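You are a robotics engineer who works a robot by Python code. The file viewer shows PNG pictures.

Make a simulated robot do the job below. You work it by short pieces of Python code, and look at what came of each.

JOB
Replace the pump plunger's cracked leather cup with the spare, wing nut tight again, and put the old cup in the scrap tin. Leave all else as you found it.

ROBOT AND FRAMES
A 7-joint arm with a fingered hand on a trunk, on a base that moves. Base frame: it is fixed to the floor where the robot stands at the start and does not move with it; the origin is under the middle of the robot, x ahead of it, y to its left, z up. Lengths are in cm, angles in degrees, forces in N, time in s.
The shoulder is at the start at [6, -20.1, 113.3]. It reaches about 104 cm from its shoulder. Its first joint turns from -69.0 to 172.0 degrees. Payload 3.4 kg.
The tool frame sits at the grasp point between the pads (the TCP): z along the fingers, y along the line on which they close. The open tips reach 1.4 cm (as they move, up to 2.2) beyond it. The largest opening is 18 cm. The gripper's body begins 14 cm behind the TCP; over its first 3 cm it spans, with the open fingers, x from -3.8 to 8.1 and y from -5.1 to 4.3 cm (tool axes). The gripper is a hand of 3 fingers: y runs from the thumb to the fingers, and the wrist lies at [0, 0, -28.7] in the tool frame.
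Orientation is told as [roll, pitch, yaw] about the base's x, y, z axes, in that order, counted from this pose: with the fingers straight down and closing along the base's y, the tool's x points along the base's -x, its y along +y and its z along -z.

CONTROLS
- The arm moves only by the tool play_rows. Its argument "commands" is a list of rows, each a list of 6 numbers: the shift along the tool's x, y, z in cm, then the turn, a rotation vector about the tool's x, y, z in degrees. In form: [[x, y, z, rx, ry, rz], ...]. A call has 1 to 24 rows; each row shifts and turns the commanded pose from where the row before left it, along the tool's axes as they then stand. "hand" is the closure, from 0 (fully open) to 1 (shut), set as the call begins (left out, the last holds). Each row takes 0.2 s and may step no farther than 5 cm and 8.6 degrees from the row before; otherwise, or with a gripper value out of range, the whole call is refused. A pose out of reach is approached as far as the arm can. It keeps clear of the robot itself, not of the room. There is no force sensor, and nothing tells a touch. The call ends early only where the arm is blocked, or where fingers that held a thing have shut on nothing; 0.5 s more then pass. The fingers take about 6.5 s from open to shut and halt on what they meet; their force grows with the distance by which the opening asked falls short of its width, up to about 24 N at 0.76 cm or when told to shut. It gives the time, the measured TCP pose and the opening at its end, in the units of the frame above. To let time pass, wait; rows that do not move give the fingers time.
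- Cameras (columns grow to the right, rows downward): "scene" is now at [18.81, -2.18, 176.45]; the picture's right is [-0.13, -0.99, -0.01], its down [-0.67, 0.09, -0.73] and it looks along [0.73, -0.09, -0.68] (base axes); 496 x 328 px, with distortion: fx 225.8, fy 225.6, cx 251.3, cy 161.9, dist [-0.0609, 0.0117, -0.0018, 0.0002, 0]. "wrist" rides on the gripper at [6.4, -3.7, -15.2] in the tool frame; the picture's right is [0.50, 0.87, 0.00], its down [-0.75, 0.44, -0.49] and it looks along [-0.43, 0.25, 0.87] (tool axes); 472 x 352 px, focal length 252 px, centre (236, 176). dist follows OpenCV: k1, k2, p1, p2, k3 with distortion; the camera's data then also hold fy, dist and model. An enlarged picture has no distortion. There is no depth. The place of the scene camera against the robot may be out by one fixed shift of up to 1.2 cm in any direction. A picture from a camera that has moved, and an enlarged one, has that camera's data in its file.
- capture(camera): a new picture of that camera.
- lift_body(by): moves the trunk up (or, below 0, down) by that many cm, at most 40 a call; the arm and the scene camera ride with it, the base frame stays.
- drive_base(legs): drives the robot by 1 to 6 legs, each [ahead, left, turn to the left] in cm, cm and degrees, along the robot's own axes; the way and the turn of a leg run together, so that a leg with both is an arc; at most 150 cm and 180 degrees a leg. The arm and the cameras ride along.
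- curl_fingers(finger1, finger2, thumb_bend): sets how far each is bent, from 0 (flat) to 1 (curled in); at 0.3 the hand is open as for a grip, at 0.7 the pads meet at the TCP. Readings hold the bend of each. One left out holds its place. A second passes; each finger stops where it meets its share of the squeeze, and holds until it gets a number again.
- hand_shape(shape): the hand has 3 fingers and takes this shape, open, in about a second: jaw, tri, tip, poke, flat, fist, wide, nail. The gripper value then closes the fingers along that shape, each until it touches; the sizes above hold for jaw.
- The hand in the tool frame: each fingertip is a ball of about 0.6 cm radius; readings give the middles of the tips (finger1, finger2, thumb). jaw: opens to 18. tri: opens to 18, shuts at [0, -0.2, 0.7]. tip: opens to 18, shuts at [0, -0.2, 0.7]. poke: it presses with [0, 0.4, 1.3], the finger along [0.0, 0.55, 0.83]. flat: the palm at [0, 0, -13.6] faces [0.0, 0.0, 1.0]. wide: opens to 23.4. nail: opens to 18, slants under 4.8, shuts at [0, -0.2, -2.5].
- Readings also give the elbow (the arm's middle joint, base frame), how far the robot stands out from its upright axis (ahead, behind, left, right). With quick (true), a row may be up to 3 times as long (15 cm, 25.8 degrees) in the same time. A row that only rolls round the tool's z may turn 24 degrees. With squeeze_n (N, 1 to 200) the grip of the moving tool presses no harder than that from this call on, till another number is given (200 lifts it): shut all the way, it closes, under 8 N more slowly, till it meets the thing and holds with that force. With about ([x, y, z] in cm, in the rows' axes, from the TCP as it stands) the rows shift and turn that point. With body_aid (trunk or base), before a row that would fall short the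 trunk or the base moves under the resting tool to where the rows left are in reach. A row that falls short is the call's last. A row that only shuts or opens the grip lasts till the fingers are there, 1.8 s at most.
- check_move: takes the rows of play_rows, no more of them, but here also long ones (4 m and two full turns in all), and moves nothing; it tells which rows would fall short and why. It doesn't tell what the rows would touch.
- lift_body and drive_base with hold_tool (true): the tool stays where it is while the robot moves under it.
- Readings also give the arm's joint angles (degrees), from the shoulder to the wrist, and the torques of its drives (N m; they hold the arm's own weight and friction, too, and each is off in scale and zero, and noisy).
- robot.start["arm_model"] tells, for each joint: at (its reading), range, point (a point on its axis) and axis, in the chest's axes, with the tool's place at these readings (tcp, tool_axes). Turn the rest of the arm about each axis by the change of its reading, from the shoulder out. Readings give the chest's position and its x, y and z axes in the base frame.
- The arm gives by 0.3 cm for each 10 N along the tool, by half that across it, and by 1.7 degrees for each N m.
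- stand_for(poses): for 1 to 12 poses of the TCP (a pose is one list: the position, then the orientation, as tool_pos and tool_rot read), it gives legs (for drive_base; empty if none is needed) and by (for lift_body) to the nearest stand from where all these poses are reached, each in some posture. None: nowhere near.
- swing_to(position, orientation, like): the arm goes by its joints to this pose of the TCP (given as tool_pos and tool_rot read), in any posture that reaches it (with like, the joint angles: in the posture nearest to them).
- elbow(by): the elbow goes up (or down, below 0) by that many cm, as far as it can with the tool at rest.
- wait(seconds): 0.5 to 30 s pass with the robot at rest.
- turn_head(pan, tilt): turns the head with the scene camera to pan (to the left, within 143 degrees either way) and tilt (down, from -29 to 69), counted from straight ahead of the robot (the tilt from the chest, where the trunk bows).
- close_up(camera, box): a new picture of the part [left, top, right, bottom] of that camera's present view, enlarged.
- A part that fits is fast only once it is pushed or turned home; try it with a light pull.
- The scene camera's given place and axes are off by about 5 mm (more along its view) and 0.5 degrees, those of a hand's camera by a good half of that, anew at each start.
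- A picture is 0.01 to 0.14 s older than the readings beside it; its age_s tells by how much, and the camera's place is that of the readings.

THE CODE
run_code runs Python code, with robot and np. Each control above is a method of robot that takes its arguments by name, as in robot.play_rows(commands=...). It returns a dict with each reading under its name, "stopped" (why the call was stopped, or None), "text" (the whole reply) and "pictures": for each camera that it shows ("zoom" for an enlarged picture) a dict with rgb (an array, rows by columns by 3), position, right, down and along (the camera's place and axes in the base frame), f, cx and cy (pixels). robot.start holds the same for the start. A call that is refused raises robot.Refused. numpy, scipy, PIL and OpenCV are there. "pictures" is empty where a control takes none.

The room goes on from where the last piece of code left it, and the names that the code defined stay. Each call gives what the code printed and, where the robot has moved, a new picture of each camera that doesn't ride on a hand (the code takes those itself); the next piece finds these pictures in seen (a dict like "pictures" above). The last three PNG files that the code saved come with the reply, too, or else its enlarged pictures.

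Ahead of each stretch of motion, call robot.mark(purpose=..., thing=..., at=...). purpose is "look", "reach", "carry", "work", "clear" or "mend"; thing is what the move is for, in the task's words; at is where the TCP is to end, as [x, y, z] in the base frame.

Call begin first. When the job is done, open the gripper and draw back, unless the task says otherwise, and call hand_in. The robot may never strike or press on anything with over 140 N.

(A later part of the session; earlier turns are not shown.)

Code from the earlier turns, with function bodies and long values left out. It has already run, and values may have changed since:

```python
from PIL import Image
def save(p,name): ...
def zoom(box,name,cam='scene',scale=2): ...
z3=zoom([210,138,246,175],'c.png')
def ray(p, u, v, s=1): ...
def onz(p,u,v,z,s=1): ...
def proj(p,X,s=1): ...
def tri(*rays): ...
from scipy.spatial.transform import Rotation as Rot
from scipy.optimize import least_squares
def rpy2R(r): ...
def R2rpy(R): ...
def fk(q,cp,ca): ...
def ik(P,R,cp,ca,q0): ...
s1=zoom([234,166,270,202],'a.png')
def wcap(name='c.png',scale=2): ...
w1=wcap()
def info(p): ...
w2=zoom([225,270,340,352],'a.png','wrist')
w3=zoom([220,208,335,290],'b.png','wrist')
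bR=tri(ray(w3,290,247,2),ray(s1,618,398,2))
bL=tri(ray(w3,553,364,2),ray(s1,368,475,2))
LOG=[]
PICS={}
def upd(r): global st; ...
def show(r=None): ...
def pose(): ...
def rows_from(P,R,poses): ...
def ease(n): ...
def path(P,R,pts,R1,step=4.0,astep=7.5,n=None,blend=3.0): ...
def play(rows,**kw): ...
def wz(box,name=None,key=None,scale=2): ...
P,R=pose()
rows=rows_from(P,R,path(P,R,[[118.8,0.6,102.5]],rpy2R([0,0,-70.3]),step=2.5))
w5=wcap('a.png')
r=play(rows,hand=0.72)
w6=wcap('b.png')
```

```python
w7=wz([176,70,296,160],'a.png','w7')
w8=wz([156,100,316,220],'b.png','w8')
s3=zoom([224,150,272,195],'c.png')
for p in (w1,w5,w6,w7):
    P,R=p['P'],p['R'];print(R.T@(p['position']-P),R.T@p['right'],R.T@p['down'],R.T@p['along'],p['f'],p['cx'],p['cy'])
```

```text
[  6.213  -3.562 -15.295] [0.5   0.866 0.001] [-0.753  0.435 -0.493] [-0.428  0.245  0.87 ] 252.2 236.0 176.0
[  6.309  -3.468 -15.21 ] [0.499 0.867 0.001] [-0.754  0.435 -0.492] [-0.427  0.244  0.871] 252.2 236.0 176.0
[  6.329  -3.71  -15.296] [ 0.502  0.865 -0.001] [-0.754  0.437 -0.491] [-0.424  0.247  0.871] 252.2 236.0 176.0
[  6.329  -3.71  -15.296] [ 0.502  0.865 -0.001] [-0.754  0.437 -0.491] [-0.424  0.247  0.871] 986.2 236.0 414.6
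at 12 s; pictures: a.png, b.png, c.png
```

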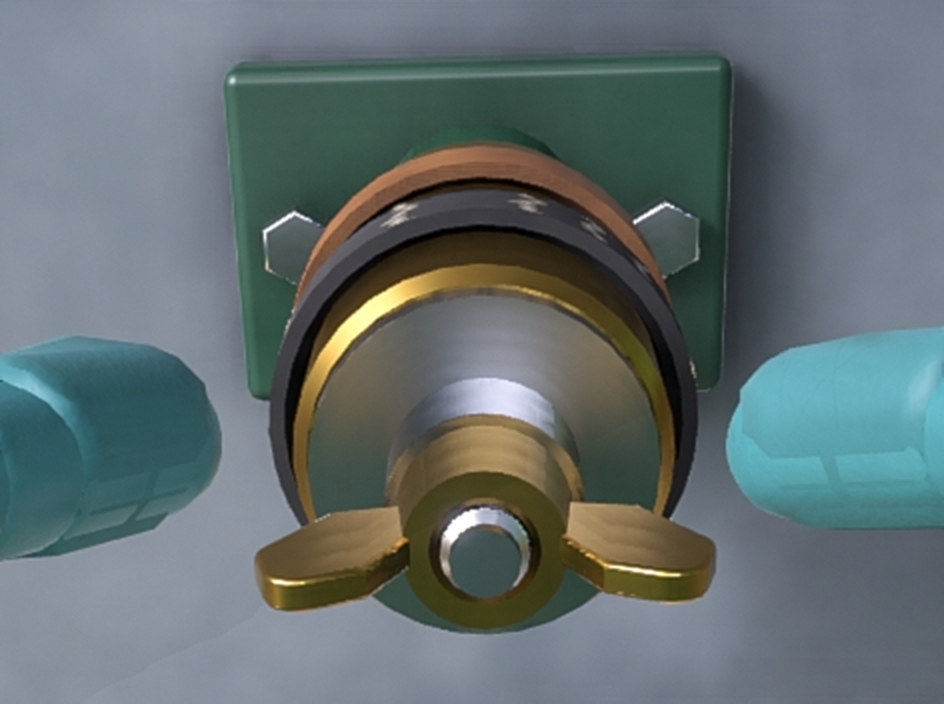

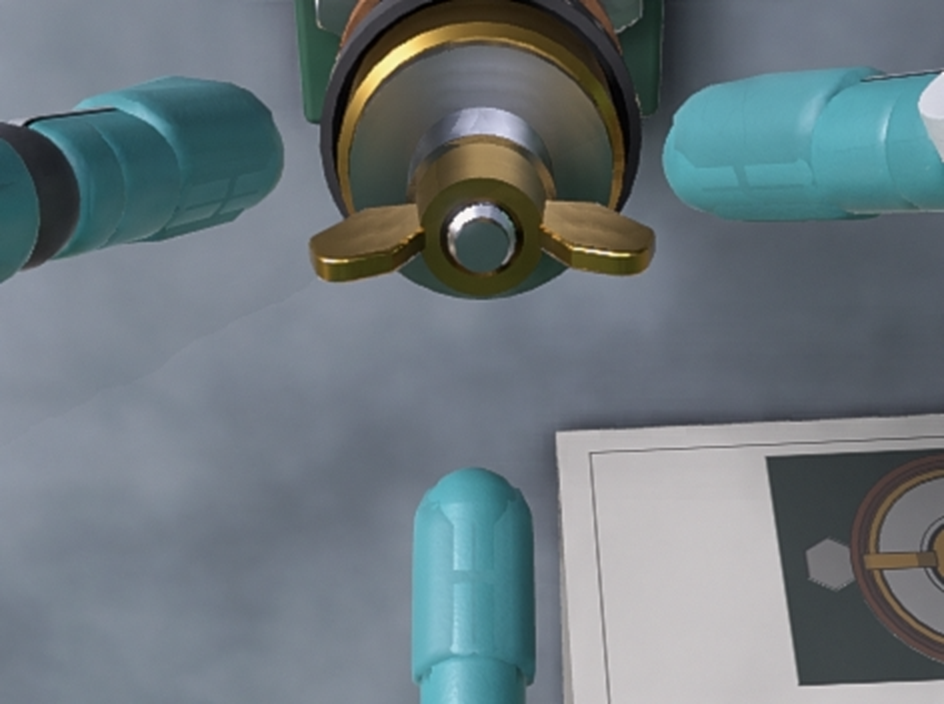

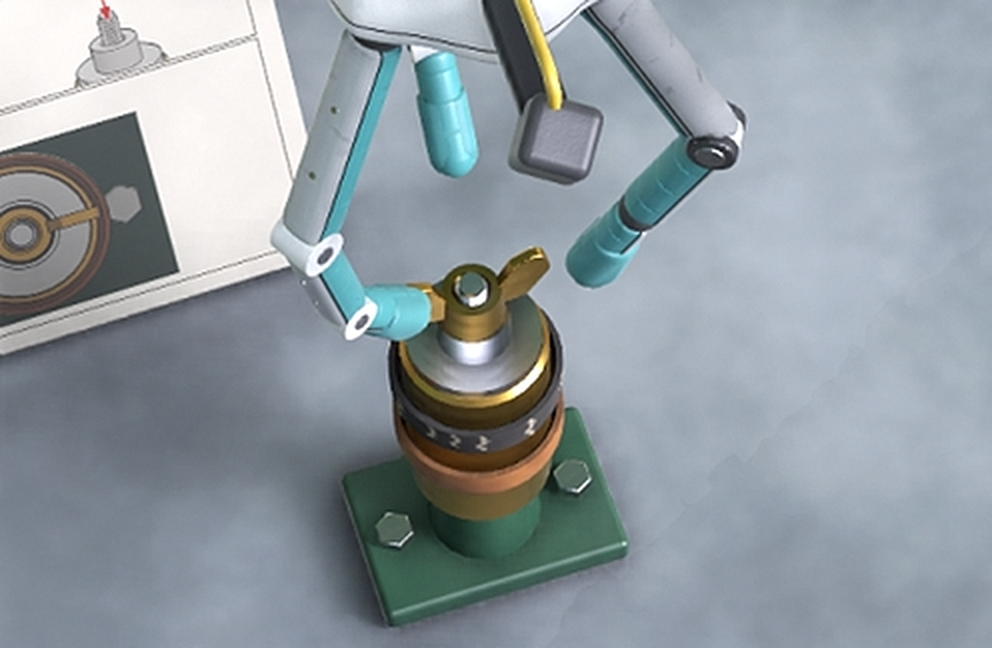

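```python
w=robot.capture(camera='wrist');print(w.keys(),w['text'])
c=robot.check_move(commands=[[0,0,0,0,0,0]]);print(c.keys(),c['text'])
print('rod',tri(ray(w2,516,583,2),ray(w7,485,561,2)),tri(ray(w2,516,583,2),ray(w7,485,561,2),ray(w5,550,533,2)))
print('corner',tri(ray(w3,320,85,2),ray(w7,228,62,2)),tri(ray(w3,663,245,2),ray(w7,730,52,2)))
print('wing',tri(ray(w2,405,603,2),ray(w7,280,597,2)),tri(ray(w2,640,682,2),ray(w7,690,588,2)))
P,R=pose()
for t in st['fingertips']: print(proj(w8,P+R@np.array(t),2),proj(s3,P+R@np.array(t),2))
```

```text
dict_keys(['stopped', 'text', 'taken', 'pictures']) taken
dict_keys(['stopped', 'text', 'every row is in reach', 'fingertips at the last pose, as now bent (base frame)', 'pictures']) every row is in reach
fingertips at the last pose, as now bent (base frame): [[119.5, 3.9, 101.9], [121.3, -1.2, 101.9], [115.9, -0.2, 101.8]]
rod (array([119.611,   0.215,  97.235]), array([0.13, 0.13])) (array([119.621,   0.087,  96.992]), array([0.256, 0.196, 0.317]))
corner (array([114.468,  -1.338,  80.532]), array([0.126, 0.126])) (array([120.196,   5.55 ,  80.246]), array([0.162, 0.162]))
wing (array([118.209,  -1.459,  98.117]), array([0.071, 0.071])) (array([121.085,   1.844,  97.953]), array([0.175, 0.175]))
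[712.164 199.094] [383.964 270.074]
[480.236 539.466] [428.153 122.416]
[229.598 179.138] [564.572 231.257]
at 12 s; pictures: scene
```

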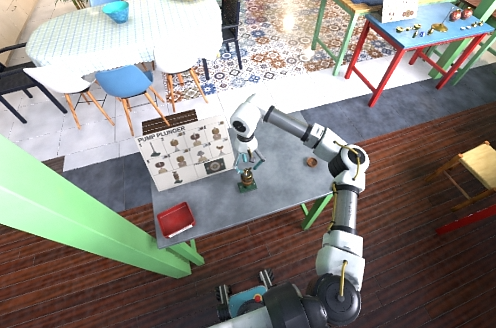

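```python
t1=wz([262,108,302,138],'a.png','t1')
t2=wz([216,175,256,205],'b.png','t2')
t3=wz([172,108,212,138],'c.png','t3')
for p,t in zip((t1,t2,t3),st['fingertips']):
    X=P+R@np.array(t);print(proj(p,X,2),0.6/((X-p['position'])@p['along'])*p['f']*2)
```

```text
[353.192 609.044] 211.3443448086235
[504.942 398.037] 185.97624628474952
[535.058 529.224] 211.96824213872628
at 12 s; pictures: a.png, b.png, c.png
```

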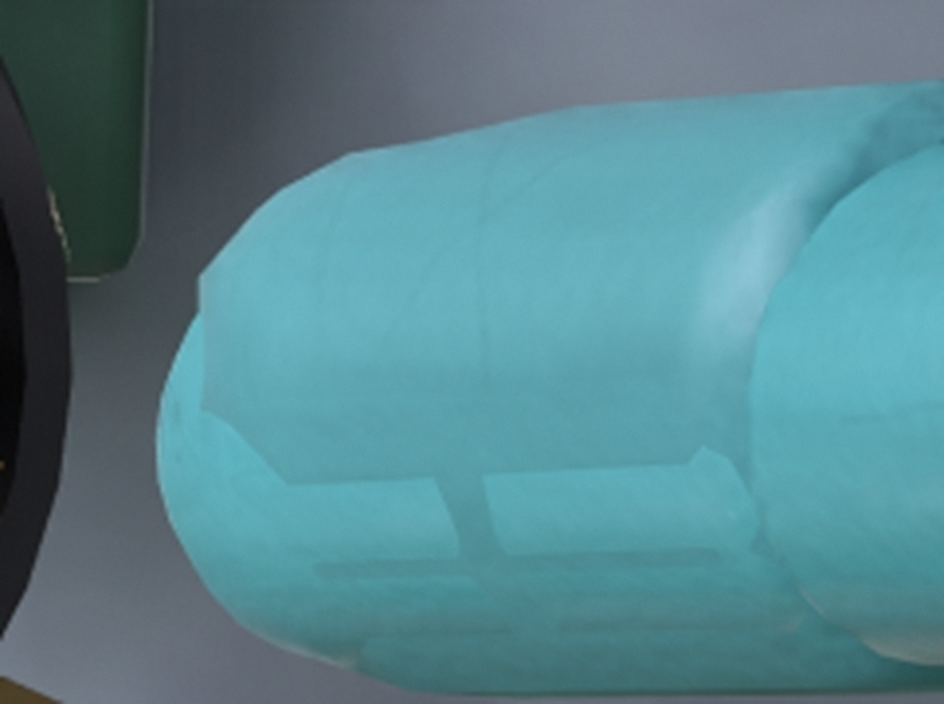

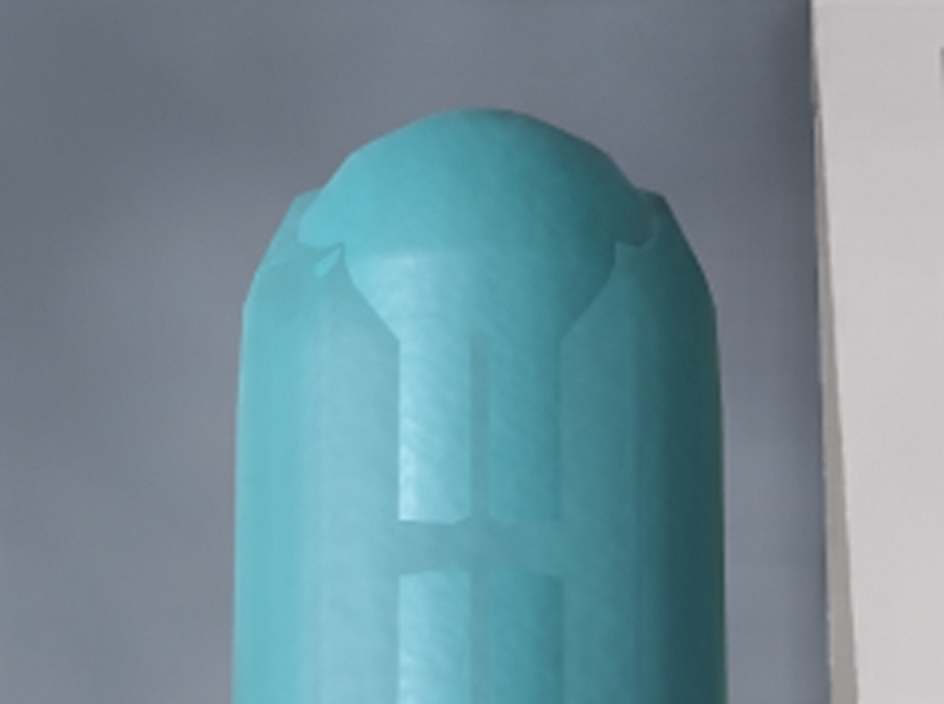

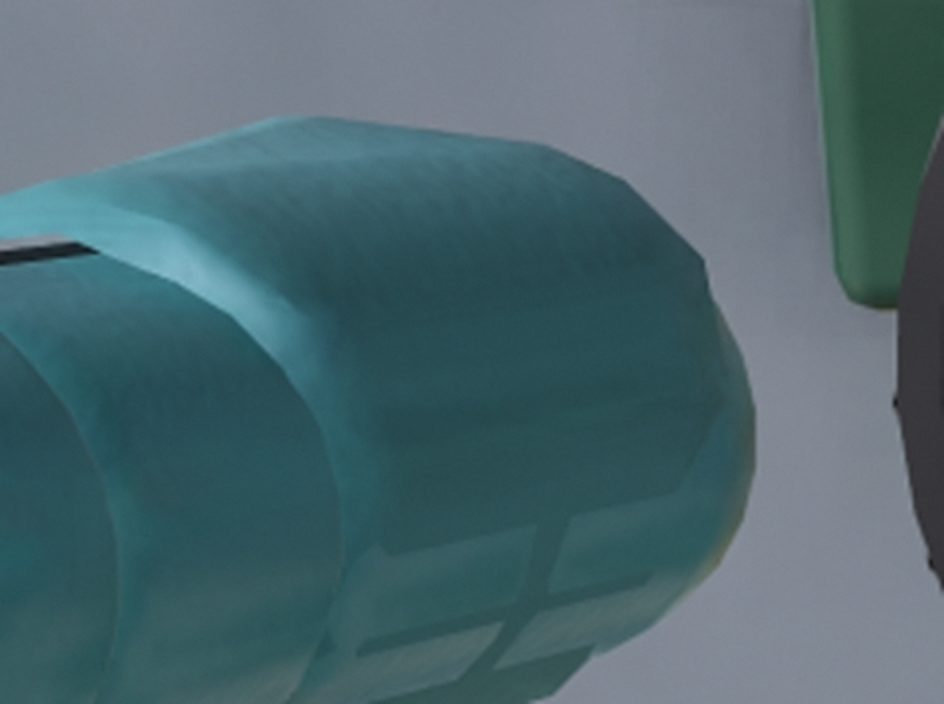

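```python
C0=np.array([6.28,-3.6,-15.28]); A0=np.array([[0.5,0.866,0.0],[-0.7538,0.4355,-0.492],[-0.4262,0.2458,0.8706]]).T
U,_,Vt=np.linalg.svd(A0);A0=U@Vt
def nrm(p,u,v,s=2): return np.array([(u/s-p['cx'])/p['f'],(v/s-p['cy'])/p['f']])
def posefrom(p):
    A=np.array([p['right'],p['down'],p['along']]).T
    R=Rot.from_matrix(A@A0.T).as_matrix();P=np.array(p['position'])-R@C0
    return (P+p['P'])/2,Rot.from_matrix([R,p['R']]).mean().as_matrix()
views={'v1':posefrom(w2),'v2':posefrom(w5),'v3':posefrom(w7)}
obs=[('v1','rod',nrm(w2,516,583),.001),('v2','rod',nrm(w5,550,533),.004),('v3','rod',nrm(w7,485,561),.001),
('v1','cR',nrm(w3,320,85),.002),('v3','cR',nrm(w7,228,62),.002),('v2','cR',nrm(w5,511,371),.003),
('v1','cL',nrm(w3,663,245),.003),('v3','cL',nrm(w7,730,52),.002),
('v1','bR',nrm(w3,290,247),.001),('v3','bR',nrm(w7,296,250),.0015),('v1','bL',nrm(w3,553,364),.001),('v3','bL',nrm(w7,666,241),.0015)]
tipobs=[(np.array([2.71,1.565,.74]),nrm(t1,385,443)),(np.array([-2.71,1.565,.74]),nrm(t2,479,305)),(np.array([0,-3.13,.74]),nrm(t3,528,430))]
def BA(verbose=True):
    vk=list(views);pk=sorted(set(o[1] for o in obs))
    def un(x):
        C=C0+x[:3];A=Rot.from_rotvec(x[3:6]).as_matrix()@A0
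        V={k:(views[k][0]+x[6+6*i:9+6*i],Rot.from_rotvec(x[9+6*i:12+6*i]).as_matrix()@views[k][1]) for i,k in enumerate(vk)}
        o=6+6*len(vk);X={k:x[o+3*i:o+3*i+3] for i,k in enumerate(pk)}
        return C,A,V,X
    def f(x):
        C,A,V,X=un(x);r=[x[:3]/.25,x[3:6]/np.radians(.3)]
        for i in range(len(vk)): r+=[x[6+6*i:9+6*i]/.07,x[9+6*i:12+6*i]/np.radians(.1)]
        for v,k,n,s in obs:
            c=A.T@(V[v][1].T@(X[k]-V[v][0])-C);r.append((c[:2]/c[2]-n)/s)
        for t,n in tipobs:
            c=A.T@(t-C);r.append((c[:2]/c[2]-n)/.004)
        r.append(((X['bL']+X['bR'])/2-X['rod'])[:2]/.01);r.append([(X['bL'][2]-X['bR'][2])/.01,(X['cL'][2]-X['cR'][2])/.01])
        return np.concatenate(r)
    x0=np.r_[np.zeros(6+6*len(vk)),np.tile([119,0,85.],len(pk))]
    r=least_squares(f,x0);C,A,V,X=un(r.x)
    if verbose: print('cost',r.cost,'dC',r.x[:3],'dA',np.degrees(r.x[3:6]),X,{k:v[0] for k,v in V.items()})
    return C,A,V,X
CC,AA,VV,XX=BA()
def fix(p,PR):
    q=dict(p);P,R=PR;q['position']=P+R@CC;M=R@AA;q['right'],q['down'],q['along']=M.T;return q
def circ(p,pts,axis,s=2,z0=95):
    # circle on vertical axis: z, r
    def f(x): return [np.linalg.norm(onz(p,u,v,x[0],s)[:2]-axis)-x[1] for u,v in pts]
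    r=least_squares(f,[z0,2]);return r.x,np.abs(r.fun).max()
f2=fix(w2,VV['v1']);f7=fix(w7,VV['v3']);ax=XX['rod'][:2]
def circ2(L,z0):
    def f(x): return [np.linalg.norm(onz(p,u,v,x[0],2)[:2]-ax)-x[1] for p,pts in L for u,v in pts]
    r=least_squares(f,[z0,2]);return r.x,round(np.abs(r.fun).max(),3)
print('hub top',circ2([(f2,[(510,520)]),(f7,[(405,550),(564,550),(484,472),(485,628)])],97))
print('hub bot',circ2([(f2,[(500,425)]),(f7,[(483,418),(394,490)])],95))
print('neck base',circ2([(f2,[(480,333),(405,390)]),(f7,[(483,378),(392,460)])],94))
print('flange top',circ2([(f2,[(475,293),(342,385),(620,365)]),(f7,[(483,295),(308,465),(660,465),(485,632)])],94))
print('brass top outer',circ2([(f2,[(470,247),(323,355),(626,335)]),(f7,[(483,263),(293,450),(674,450)])],93))
print('cup rim outer',circ2([(f2,[(460,160),(290,280),(635,265)]),(f7,[(483,210),(270,420),(697,420)])],92))
print('lower cup rim',circ2([(f2,[(435,10),(274,115),(596,100)]),(f7,[(483,162),(330,235),(640,235)])],89))
def zat(p,u,v,rad):
    o,d=ray(p,u,v,2);from scipy.optimize import brentq
    tm=(ax-o[:2])@d[:2]/(d[:2]@d[:2]);t=brentq(lambda t:np.linalg.norm((o+t*d)[:2]-ax)-rad,0,tm);return (o+t*d)[2]
print('cup bottom',zat(f2,450,94,3.0),zat(f2,450,94,2.85),'brass2 top',zat(f2,445,86,2.6))
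```

```text
cost 6.192234278030664 dC [-0.354  0.125  0.109] dA [-0.05   0.02  -0.102] {'bL': array([121.966,   2.619,  81.743]), 'bR': array([117.793,  -2.553,  81.743]), 'cL': array([120.39 ,   5.38 ,  80.386]), 'cR': array([114.779,  -1.513,  80.387]), 'rod': array([119.879,   0.033,  97.123])} {'v1': array([94.631, -2.318, 98.626]), 'v2': array([ 94.613,  -2.37 , 108.741]), 'v3': array([118.784,   0.809, 102.584])}
hub top (array([96.757,  0.922]), np.float64(0.042))
hub bot (array([95.47 ,  1.108]), np.float64(0.015))
neck base (array([94.061,  1.181]), np.float64(0.028))
flange top (array([94.062,  2.191]), np.float64(0.012))
brass top outer (array([93.455,  2.428]), np.float64(0.009))
cup rim outer (array([92.227,  2.837]), np.float64(0.039))
lower cup rim (array([89.286,  2.857]), np.float64(0.035))
cup bottom 91.10716163172772 90.98941014449494 brass2 top 90.63105821211889
at 12 s; pictures: none, as the robot has not moved
```

```python
Pc=np.array([118.79,0.80,102.57]);Rc=VV['v3'][1].copy();print(R2rpy(Rc))
RES=[]
def after():
    P,R=pose();d=np.r_[P-Pc,np.degrees(Rot.from_matrix(R@Rc.T).as_rotvec())];RES.append(d);show();print('  cmd',Pc,R2rpy(Rc),'read-cmd',d)
def go(pts,yaw=None,step=4.0,astep=7.5,n=None,blend=3.0,extra=0,R1=None,**kw):
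    global Pc,Rc
    if R1 is None: R1=Rc if yaw is None else rpy2R([0,0,yaw])
    ps=path(Pc,Rc,pts,R1,step,astep,n,blend)
    rows=rows_from(Pc,Rc,ps)+[[0]*6]*extra
    r=play(rows,**kw);Pc,Rc=ps[-1];after();return r
def wz(box,name=None,key=None,scale=2):
    r=robot.close_up(camera='wrist',box=box); p=r['pictures']['zoom']; p['P'],p['R']=pose(); p['tips']=st['fingertips'];p['Pc']=Pc.copy();p['Rc']=Rc.copy()
    if name: Image.fromarray(p['rgb']).resize((p['rgb'].shape[1]*scale,p['rgb'].shape[0]*scale),Image.LANCZOS).save(name)
    if key: PICS[key]=p
    return p
ROD=np.array([119.88,0.03])
go([[*ROD,96.9]],yaw=-69.2,step=1.8,hand=0.78)
BOX=[186,108,286,183]
p=wz(BOX,'a.png','n0');zoom([224,150,272,195],'b.png')
print(proj(fix(p,(Pc,Rc)),[*ROD,97.12],2),p['f'],p['cx'],p['cy'],posefrom(p)[0])
```

```text
[ -0.199   0.164 -70.442]
t 13.4 pos [119.97, 0.09, 96.78] rot [0.1, 0.2, -69.1] open 3.93 stop None 
  tips [[2.19, 1.38, 0.67], [-2.24, 1.31, 0.7], [0.07, -2.58, 0.73]] bend [0.62, 0.62, 0.61] 
  q [89.3, 39.8, -81.2, 83.8, -93.2, 96.4, 163.8] tq [24.08, 0.55, 9.52, 0.12, 0.77, -0.14, -0.19] chest [85.31, 47.73, 123.41]
  cmd [119.88   0.03  96.9 ] [  0.    0.  -69.2] read-cmd [ 0.09   0.06  -0.12   0.222 -0.022  0.1  ]
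[475.162 439.343] 1183.4 236.0 319.1 [119.904   0.153  96.853]
at 13 s; pictures: scene, a.png, b.png
```

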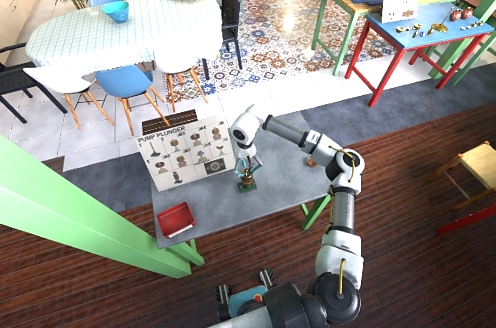

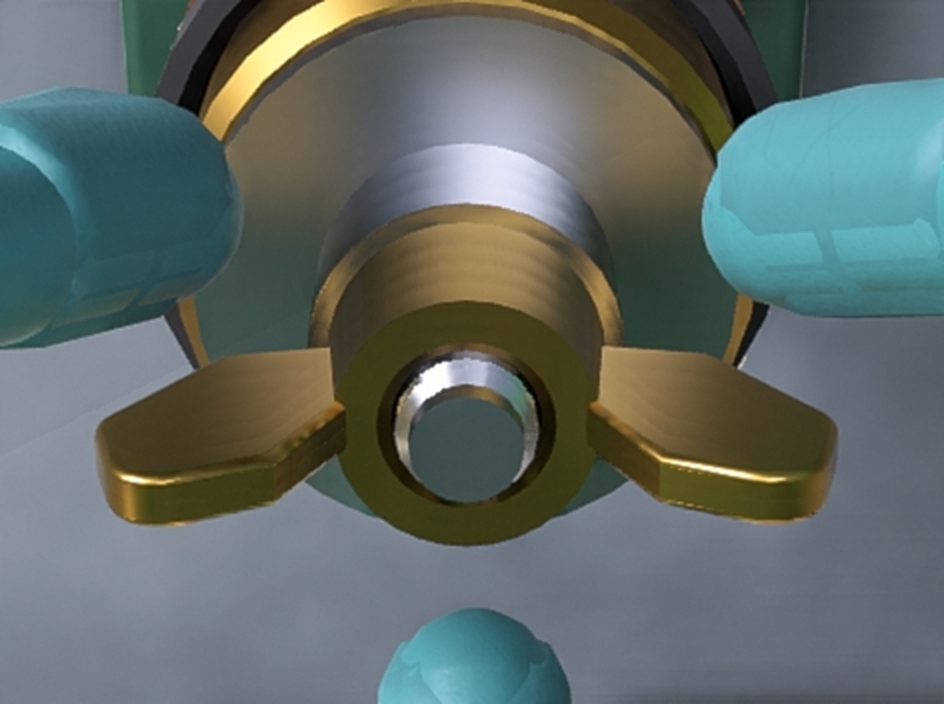

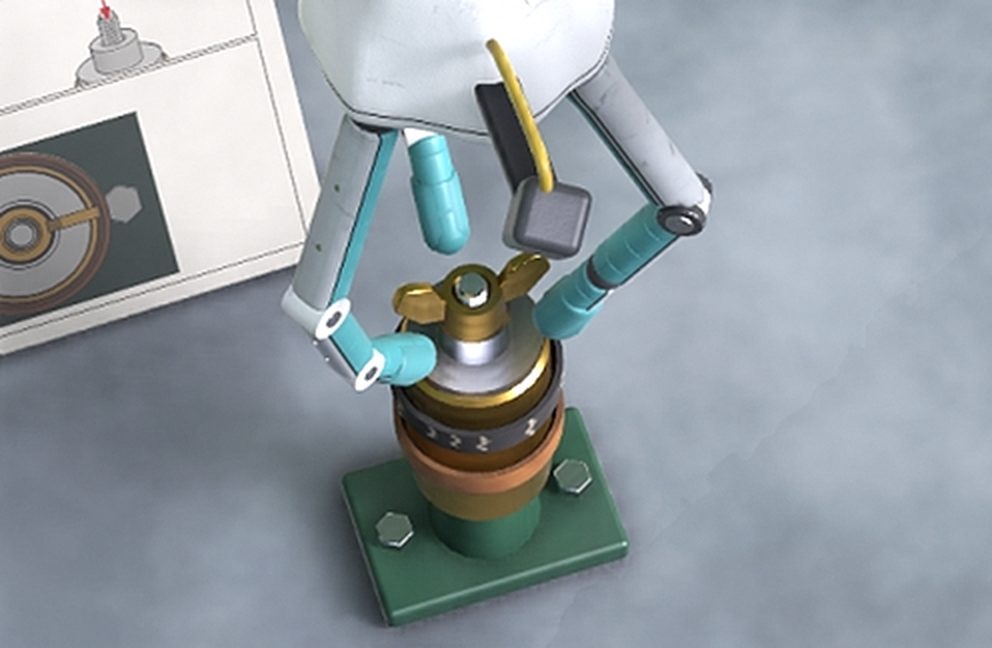

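```python
def grip(h,**kw):
    play([[0]*6],hand=h,**kw);after()
def turn(deg,dz=0,rate=18,**kw):
    # deg>0 anticlockwise from above
    global Pc,Rc
    n=1
    while np.diff(np.r_[0,ease(n)]).max()*abs(deg)/rate>1:n+=1
    d=np.diff(np.r_[0,ease(n)])
    rows=[[0,0,float(-dz*x),0,0,float(-deg*x)] for x in d]
    r=play(rows,**kw)
    Pc=Pc+Rc@np.array([0,0,-dz]);Rc=Rc@Rot.from_euler('z',-deg,degrees=True).as_matrix();after();return r
grip(1.0)
p=wz(BOX,'a.png','n1')
robot.mark(purpose='work',thing='wing nut (unscrew)',at=[119.9,0.0,96.9])
turn(60,rate=10)
p=wz(BOX,'b.png','n2');SB=[232,158,262,183];zoom(SB,'c.png')
```

```text
t 15.5 pos [119.94, 0.08, 96.75] rot [0.2, 0.2, -69.0] open 1.55 stop None 
  tips [[0.97, 0.59, 0.61], [-1.06, 0.88, 0.71], [0.01, -1.29, 0.68]] bend [0.68, 0.67, 0.67] 
  q [89.3, 39.9, -81.3, 83.8, -93.2, 96.3, 163.7] tq [25.02, 0.4, 10.75, 0.69, 1.02, -0.28, -0.1] chest [85.28, 47.72, 123.41]
  cmd [119.88   0.03  96.9 ] [  0.    0.  -69.2] read-cmd [ 0.06   0.05  -0.15   0.258 -0.115  0.2  ]
t 17.8 pos [119.81, 0.1, 96.82] rot [0.3, -0.2, -9.1] open 1.52 stop None 
  tips [[0.84, 0.59, 0.6], [-1.12, 0.75, 0.71], [0.01, -1.29, 0.68]] bend [0.68, 0.67, 0.66] 
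  q [89.3, 40.0, -81.3, 84.0, -93.2, 96.2, 103.9] tq [25.41, -0.6, 10.66, -0.21, 0.78, -0.97, -0.16] chest [85.47, 47.69, 123.38]
  cmd [119.88   0.03  96.9 ] [ 0.   0.  -9.2] read-cmd [-0.07   0.07  -0.08   0.264 -0.245  0.101]
at 18 s; pictures: scene, a.png, b.png, c.png
```

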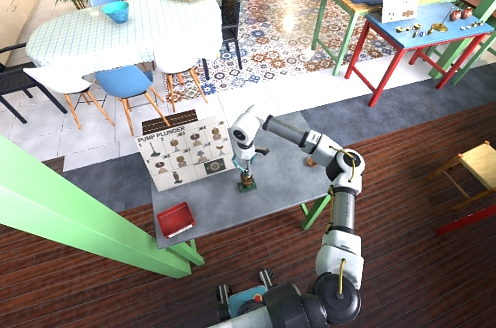

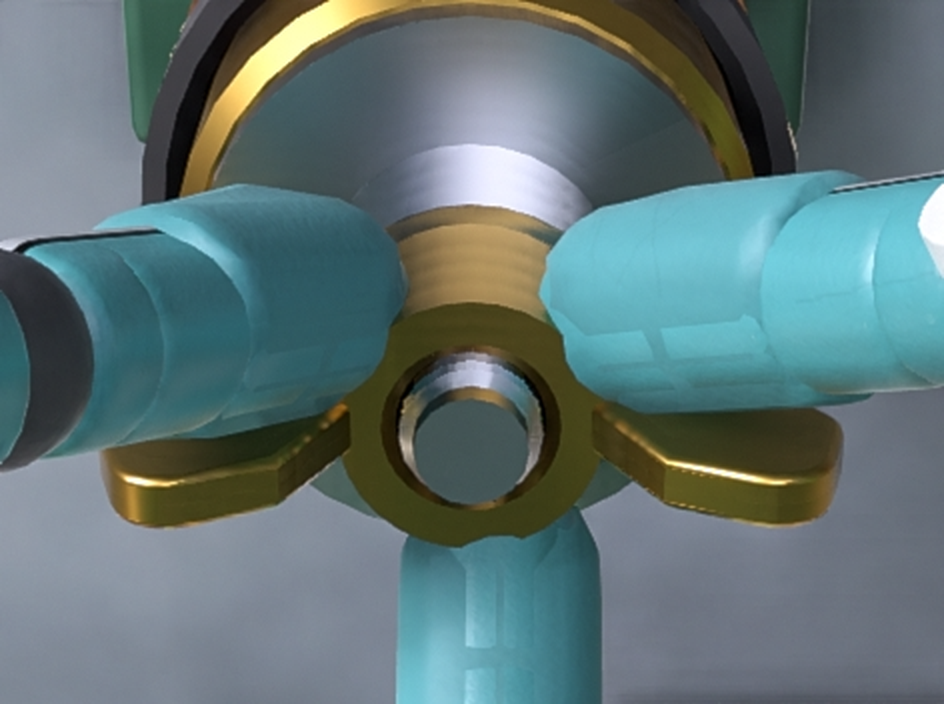

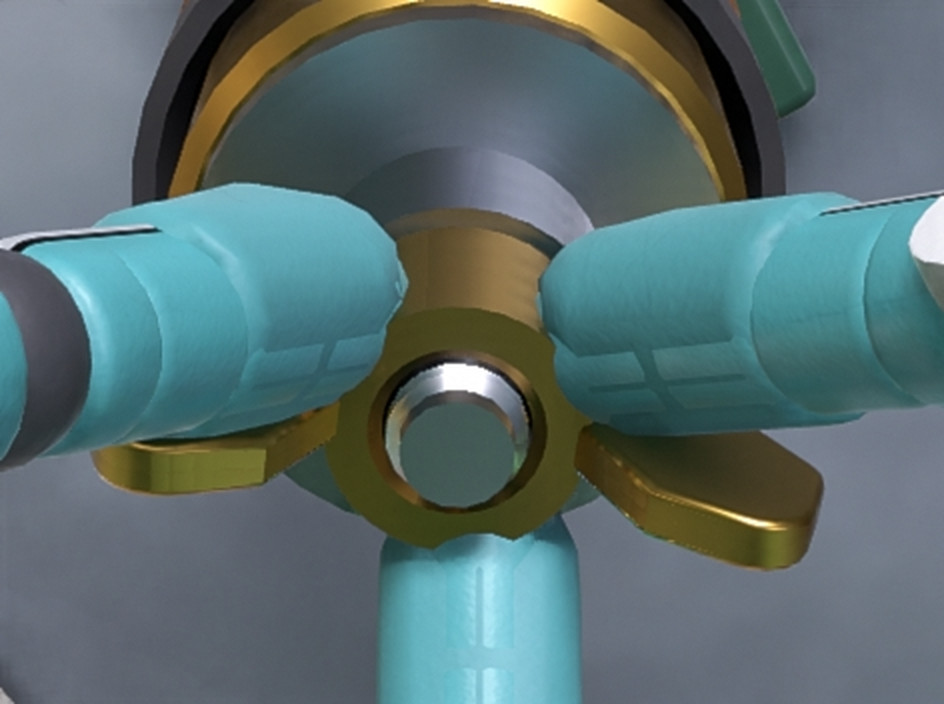

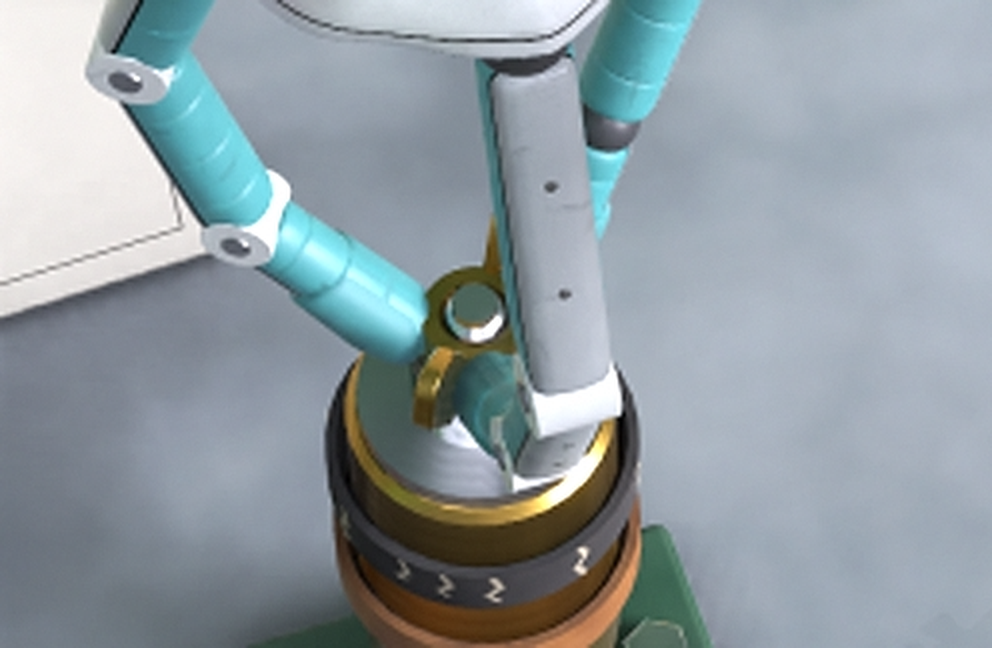

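```python
turn(270,dz=0.15,rate=20)
p=wz(BOX,'a.png','n3');zoom(SB,'b.png')
```

```text
t 21.7 pos [120.19, 0.33, 97.06] rot [0.4, 0.1, -99.0] open 1.61 stop None 
  tips [[0.84, 0.59, 0.6], [-1.2, 0.56, 0.61], [0.03, -1.26, 0.55]] bend [0.69, 0.67, 0.66] 
  q [91.7, 40.0, -84.7, 84.0, -91.4, 94.5, -166.0] tq [24.25, 2.27, 9.02, -0.25, 0.6, 0.84, -0.15] chest [85.5, 47.68, 123.45]
  cmd [119.88   0.03  97.05] [  0.    0.  -99.2] read-cmd [ 0.31   0.3    0.01   0.035 -0.411  0.2  ]
at 22 s; pictures: scene, a.png, b.png
```

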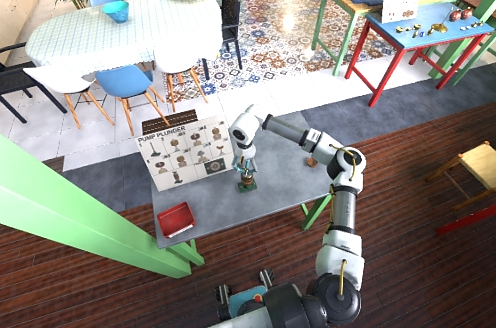

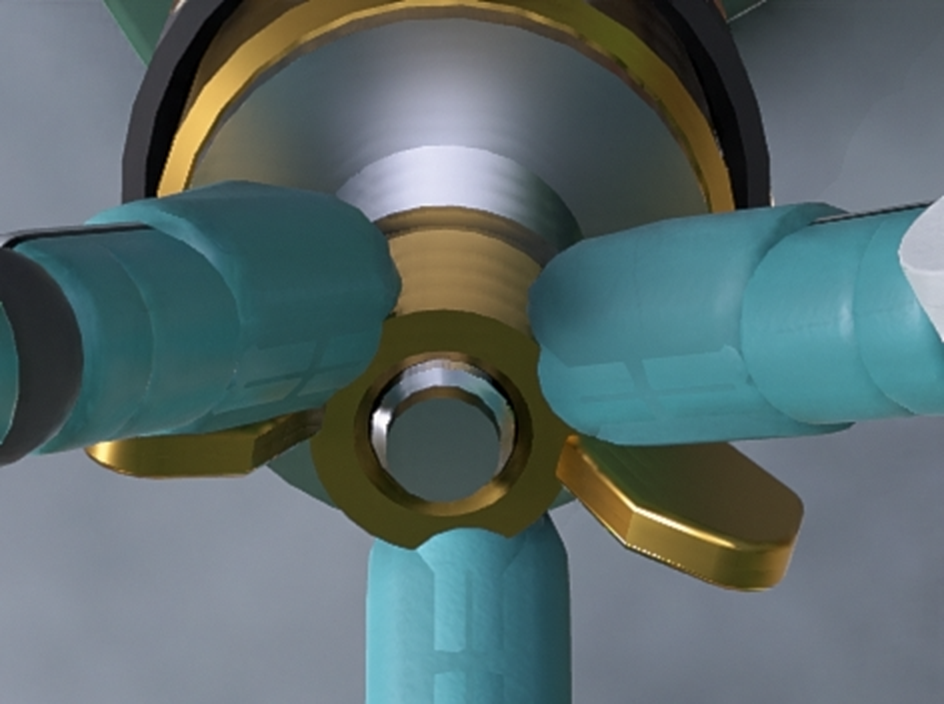

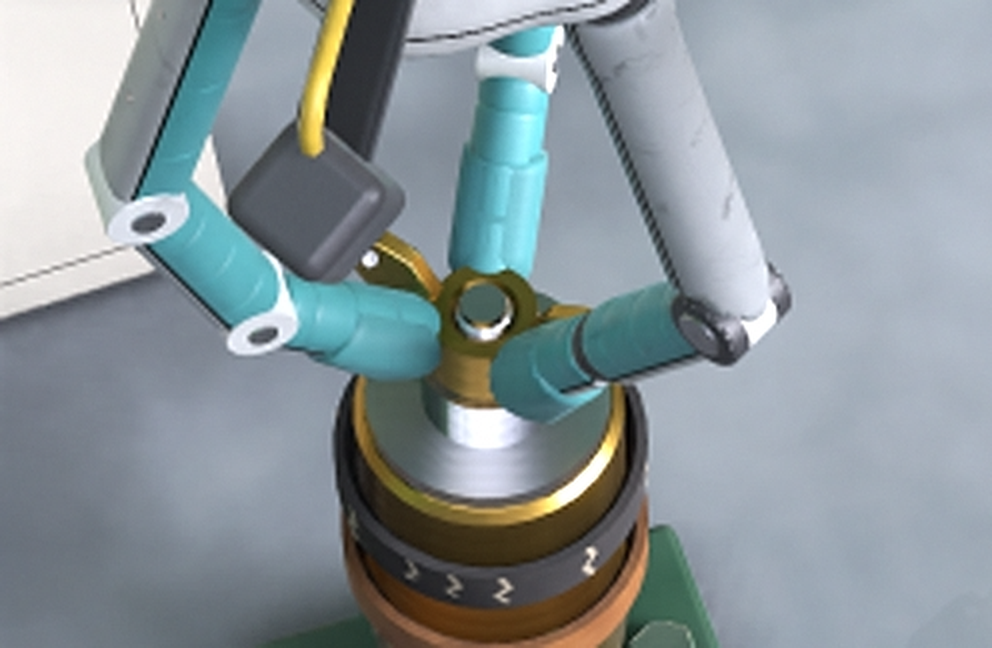

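```python
grip(0.69)
turn(-311,rate=23)
p=wz(BOX,'a.png','n4');zoom(SB,'b.png');zoom([137,138,167,166],'c.png')
for l in LOG: print(l['robot x, y, heading'],l['chest position'],l['chest axes'][0])
```

```text
t 23.2 pos [120.02, 0.1, 97.05] rot [0.1, 0.0, -99.3] open 5.68 stop None 
  tips [[2.94, 1.67, 0.65], [-3.0, 1.65, 0.68], [-0.03, -3.47, 0.68]] bend [0.58, 0.58, 0.57] 
  q [91.7, 40.0, -84.7, 83.9, -91.3, 94.6, -165.8] tq [24.85, 0.1, 9.85, 0.0, 0.89, -0.12, -0.1] chest [85.52, 47.7, 123.42]
  cmd [119.88   0.03  97.05] [  0.    0.  -99.2] read-cmd [ 0.14   0.07  -0.    -0.016 -0.099 -0.1  ]
t 27.1 pos [120.01, -0.0, 96.96] rot [0.1, -0.1, -50.1] open 5.68 stop None 
  tips [[2.94, 1.67, 0.65], [-3.0, 1.65, 0.68], [-0.03, -3.47, 0.68]] bend [0.58, 0.58, 0.57] 
  q [89.7, 40.0, -81.9, 83.9, -93.0, 95.9, 144.8] tq [23.93, 0.37, 10.35, -0.37, 0.86, -0.1, -0.11] chest [85.55, 47.65, 123.48]
  cmd [119.88   0.03  97.05] [  0.    0.  -50.2] read-cmd [ 0.13  -0.03  -0.09  -0.013 -0.141  0.1  ]
[84.31, 49.06, -39.0] [87.47, 45.96, 113.55] [0.7718, -0.6209, -0.1375]
[84.3, 49.06, -39.0] [85.23, 47.69, 123.45] [0.7781, -0.6266, -0.0433]
[84.3, 49.06, -39.0] [85.28, 47.74, 123.41] [0.778, -0.6266, -0.0454]
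[84.3, 49.06, -39.0] [85.31, 47.73, 123.41] [0.778, -0.6266, -0.0457]
[84.3, 49.06, -39.0] [85.28, 47.72, 123.41] [0.778, -0.6266, -0.0455]
[84.3, 49.05, -39.0] [85.47, 47.69, 123.38] [0.778, -0.6267, -0.045]
[84.3, 49.06, -39.0] [85.5, 47.68, 123.45] [0.778, -0.6266, -0.0461]
[84.3, 49.06, -39.0] [85.52, 47.7, 123.42] [0.778, -0.6266, -0.0458]
[84.3, 49.06, -39.0] [85.55, 47.65, 123.48] [0.778, -0.6266, -0.0448]
at 27 s; pictures: scene, a.png, b.png, c.png
```

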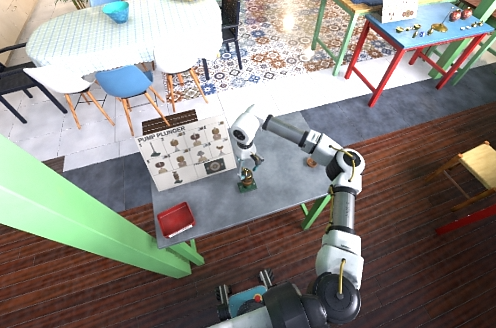

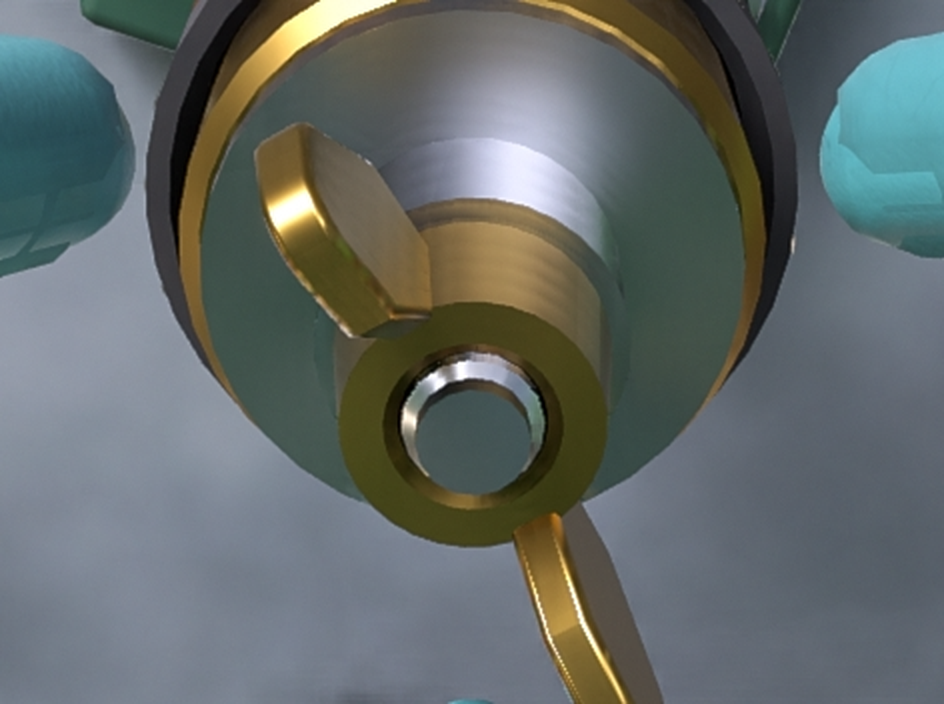

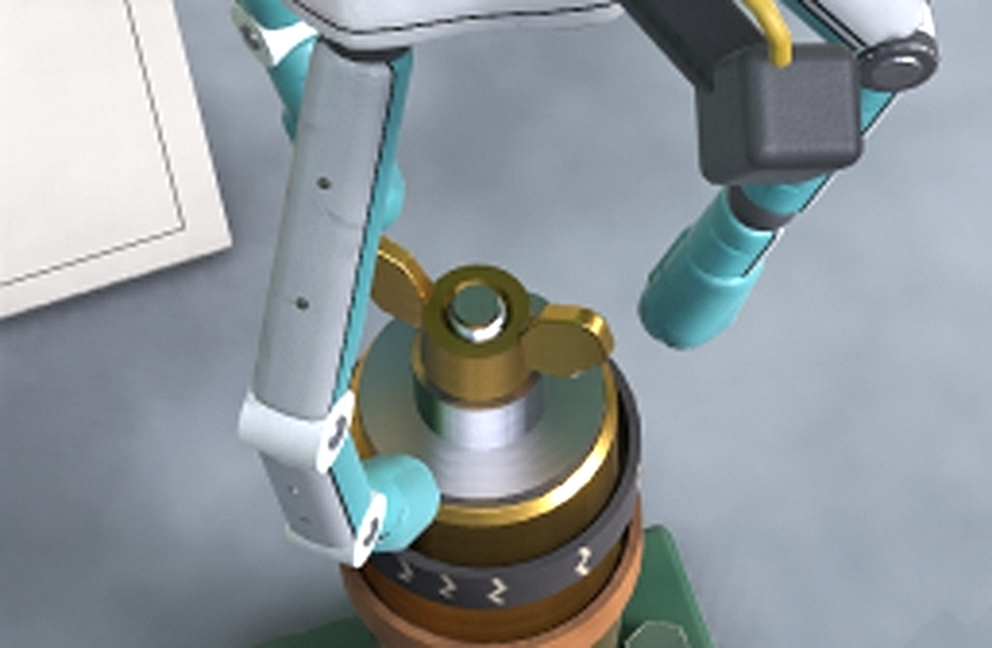

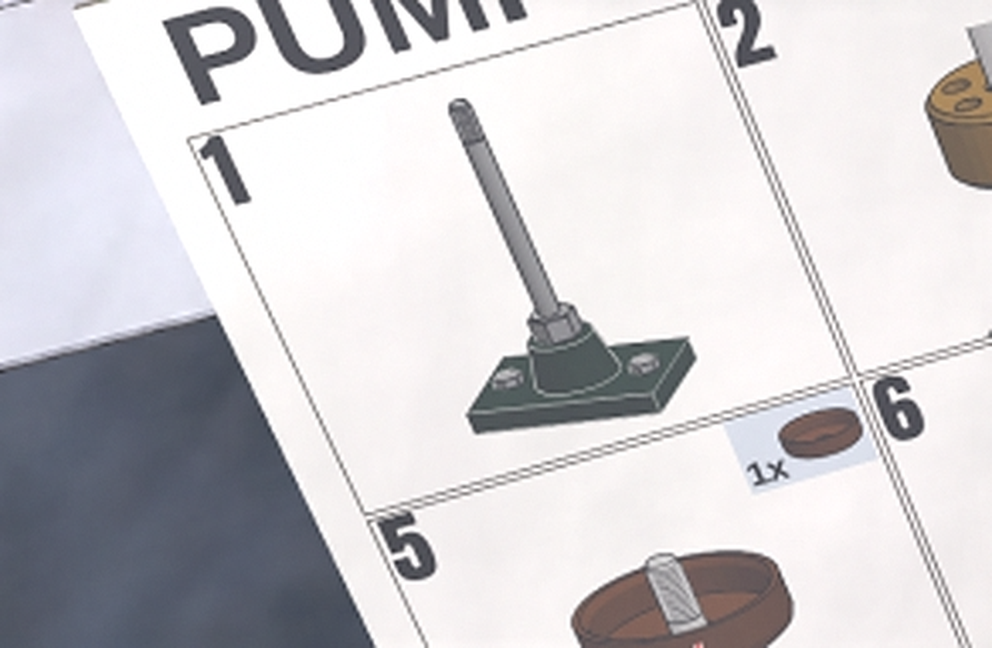

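```python
grip(1.0,squeeze_n=12)
p=wz(BOX,'a.png','n5')
turn(311,dz=0.4,rate=22)
p=wz(BOX,'b.png','n6');zoom(SB,'c.png')
```

```text
t 29.5 pos [120.04, -0.03, 96.91] rot [0.3, -0.2, -49.9] open 1.58 stop None 
  tips [[1.18, 0.74, 0.77], [-1.21, 0.6, 0.69], [0.0, -1.29, 0.74]] bend [0.67, 0.67, 0.66] 
  q [89.7, 40.0, -81.9, 83.9, -93.0, 95.9, 144.7] tq [24.6, 0.7, 10.31, 0.98, 1.4, -0.03, -0.04] chest [85.56, 47.61, 123.48]
  cmd [119.88   0.03  97.05] [  0.    0.  -50.2] read-cmd [ 0.16  -0.06  -0.14   0.039 -0.358  0.301]
t 33.6 pos [120.15, 0.11, 97.14] rot [0.3, 0.1, -99.2] open 1.53 stop None 
  tips [[1.12, 0.71, 0.72], [-1.21, 0.6, 0.69], [0.05, -1.11, 0.66]] bend [0.67, 0.67, 0.67] 
  q [91.4, 40.2, -84.0, 84.4, -91.7, 94.9, -165.6] tq [29.19, 0.43, 12.73, 0.35, 1.38, -0.48, -0.12] chest [85.39, 47.55, 123.46]
  cmd [119.88   0.03  97.45] [  0.    0.  -99.2] read-cmd [ 0.27   0.08  -0.31   0.051 -0.312 -0.   ]
at 34 s; pictures: scene, a.png, b.png, c.png
```

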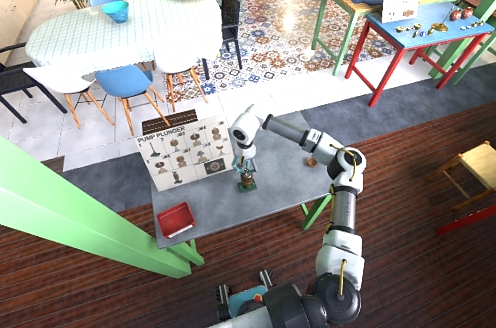

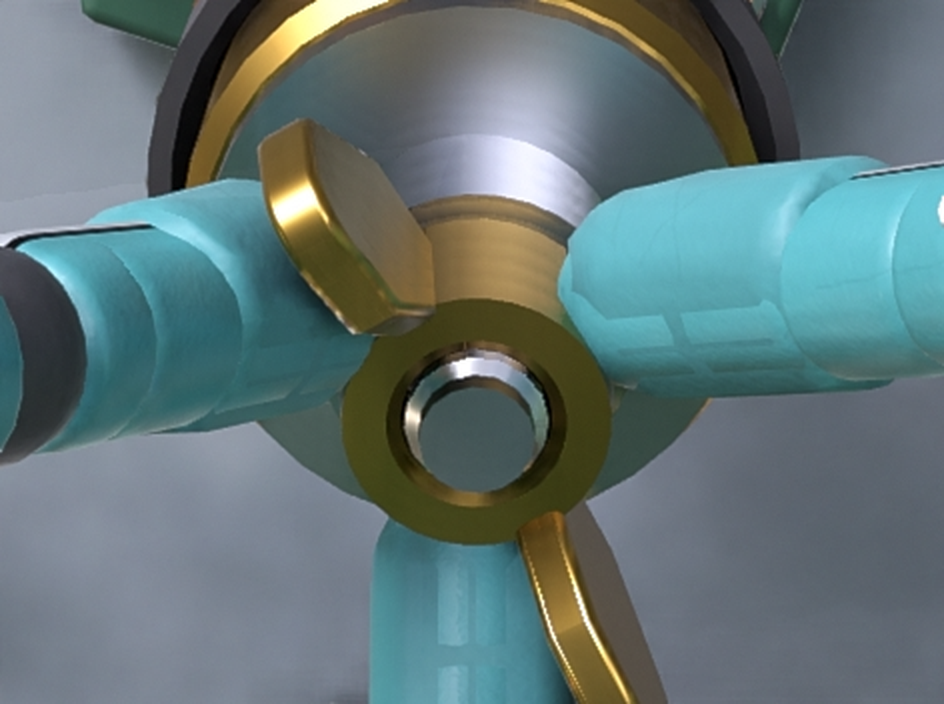

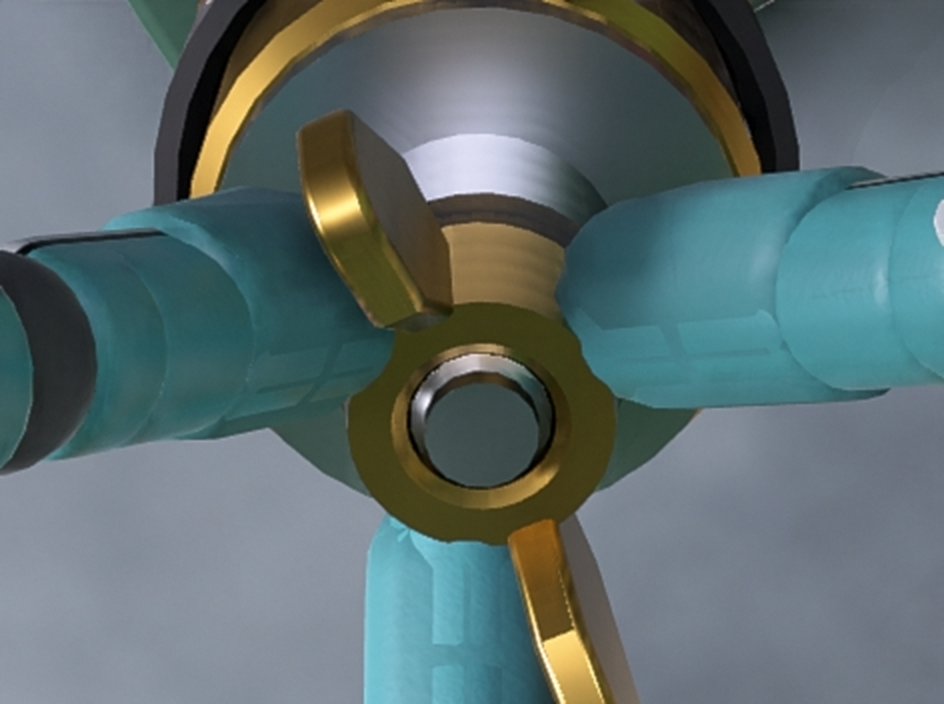

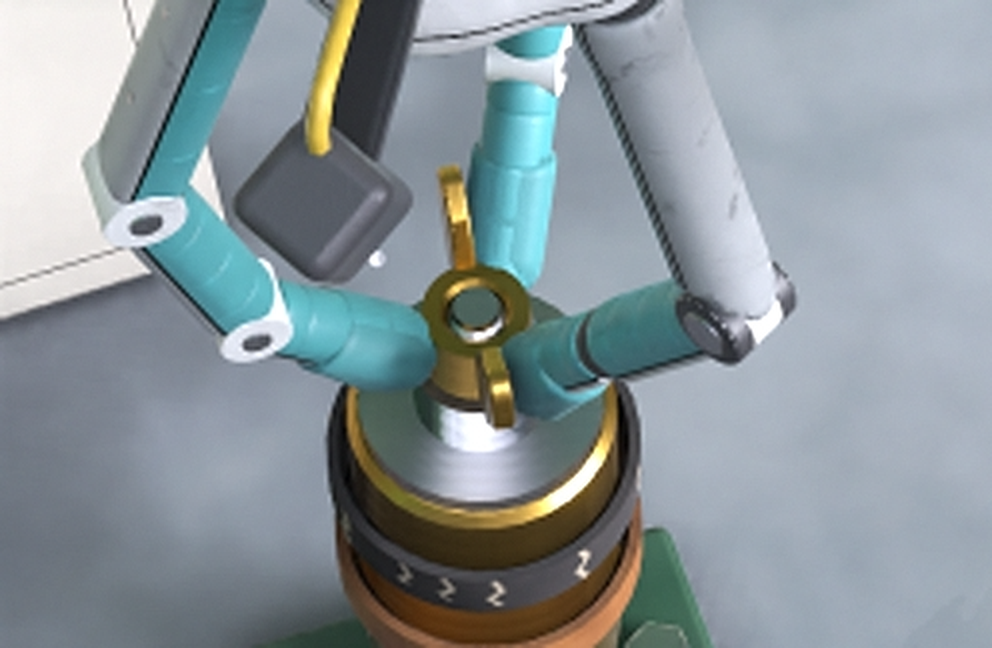

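```python
def cycle(back,zstart,fwd,dz,key):
    grip(0.69)
    turn(-back,dz=zstart-Pc[2],rate=23)
    wz(BOX,'a.png',key+'a')
    grip(1.0,squeeze_n=12)
    turn(fwd,dz=dz,rate=22)
    wz(BOX,'b.png',key+'b');zoom(SB,'c.png')
cycle(308,97.2,308,0.35,'c3')
```

```text
t 35.0 pos [120.03, 0.11, 97.53] rot [0.4, -0.1, -99.1] open 5.55 stop None 
  tips [[2.91, 1.66, 0.68], [-3.0, 1.71, 0.57], [0.03, -3.35, 0.75]] bend [0.58, 0.57, 0.58] 
  q [91.6, 40.1, -84.0, 84.2, -91.6, 95.0, -165.8] tq [24.09, 1.23, 10.07, -0.01, 0.78, -0.14, -0.15] chest [85.35, 47.66, 123.49]
  cmd [119.88   0.03  97.45] [  0.    0.  -99.2] read-cmd [ 0.15   0.08   0.08  -0.162 -0.379  0.1  ]
t 38.9 pos [120.01, 0.12, 97.21] rot [-0.1, -0.1, -47.1] open 5.55 stop None 
  tips [[2.98, 1.72, 0.73], [-3.0, 1.71, 0.57], [0.03, -3.35, 0.75]] bend [0.58, 0.58, 0.58] 
  q [89.8, 39.9, -81.5, 84.0, -93.1, 96.4, 142.0] tq [24.16, 1.44, 10.06, 0.37, 0.82, -0.14, -0.13] chest [85.37, 47.66, 123.49]
  cmd [119.88   0.03  97.2 ] [  0.    0.  -47.2] read-cmd [ 0.13   0.09   0.01  -0.141  0.005  0.1  ]
t 41.5 pos [120.01, 0.07, 97.25] rot [-0.1, 0.0, -47.1] open 1.58 stop None 
  tips [[1.13, 0.65, 0.61], [-1.15, 0.74, 0.75], [-0.02, -1.24, 0.67]] bend [0.67, 0.67, 0.66] 
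  q [89.8, 39.8, -81.5, 83.9, -93.1, 96.5, 141.9] tq [25.12, 0.9, 10.41, 0.64, 0.9, -0.23, -0.13] chest [85.35, 47.65, 123.49]
  cmd [119.88   0.03  97.2 ] [  0.    0.  -47.2] read-cmd [ 0.13   0.04   0.05  -0.068  0.073  0.1  ]
t 45.4 pos [119.83, -0.07, 97.45] rot [0.2, 0.1, -99.2] open 1.64 stop None 
  tips [[1.13, 0.65, 0.61], [-1.14, 0.66, 0.62], [-0.02, -1.24, 0.67]] bend [0.67, 0.67, 0.66] 
  q [92.2, 40.0, -84.8, 83.9, -91.1, 94.8, -165.9] tq [25.25, -1.48, 10.97, 1.68, 2.23, -0.51, -0.2] chest [85.46, 47.49, 123.32]
  cmd [119.88   0.03  97.55] [  0.    0.  -99.2] read-cmd [-0.05  -0.1   -0.1    0.067 -0.213 -0.   ]
at 45 s; pictures: scene, a.png, b.png, c.png
```

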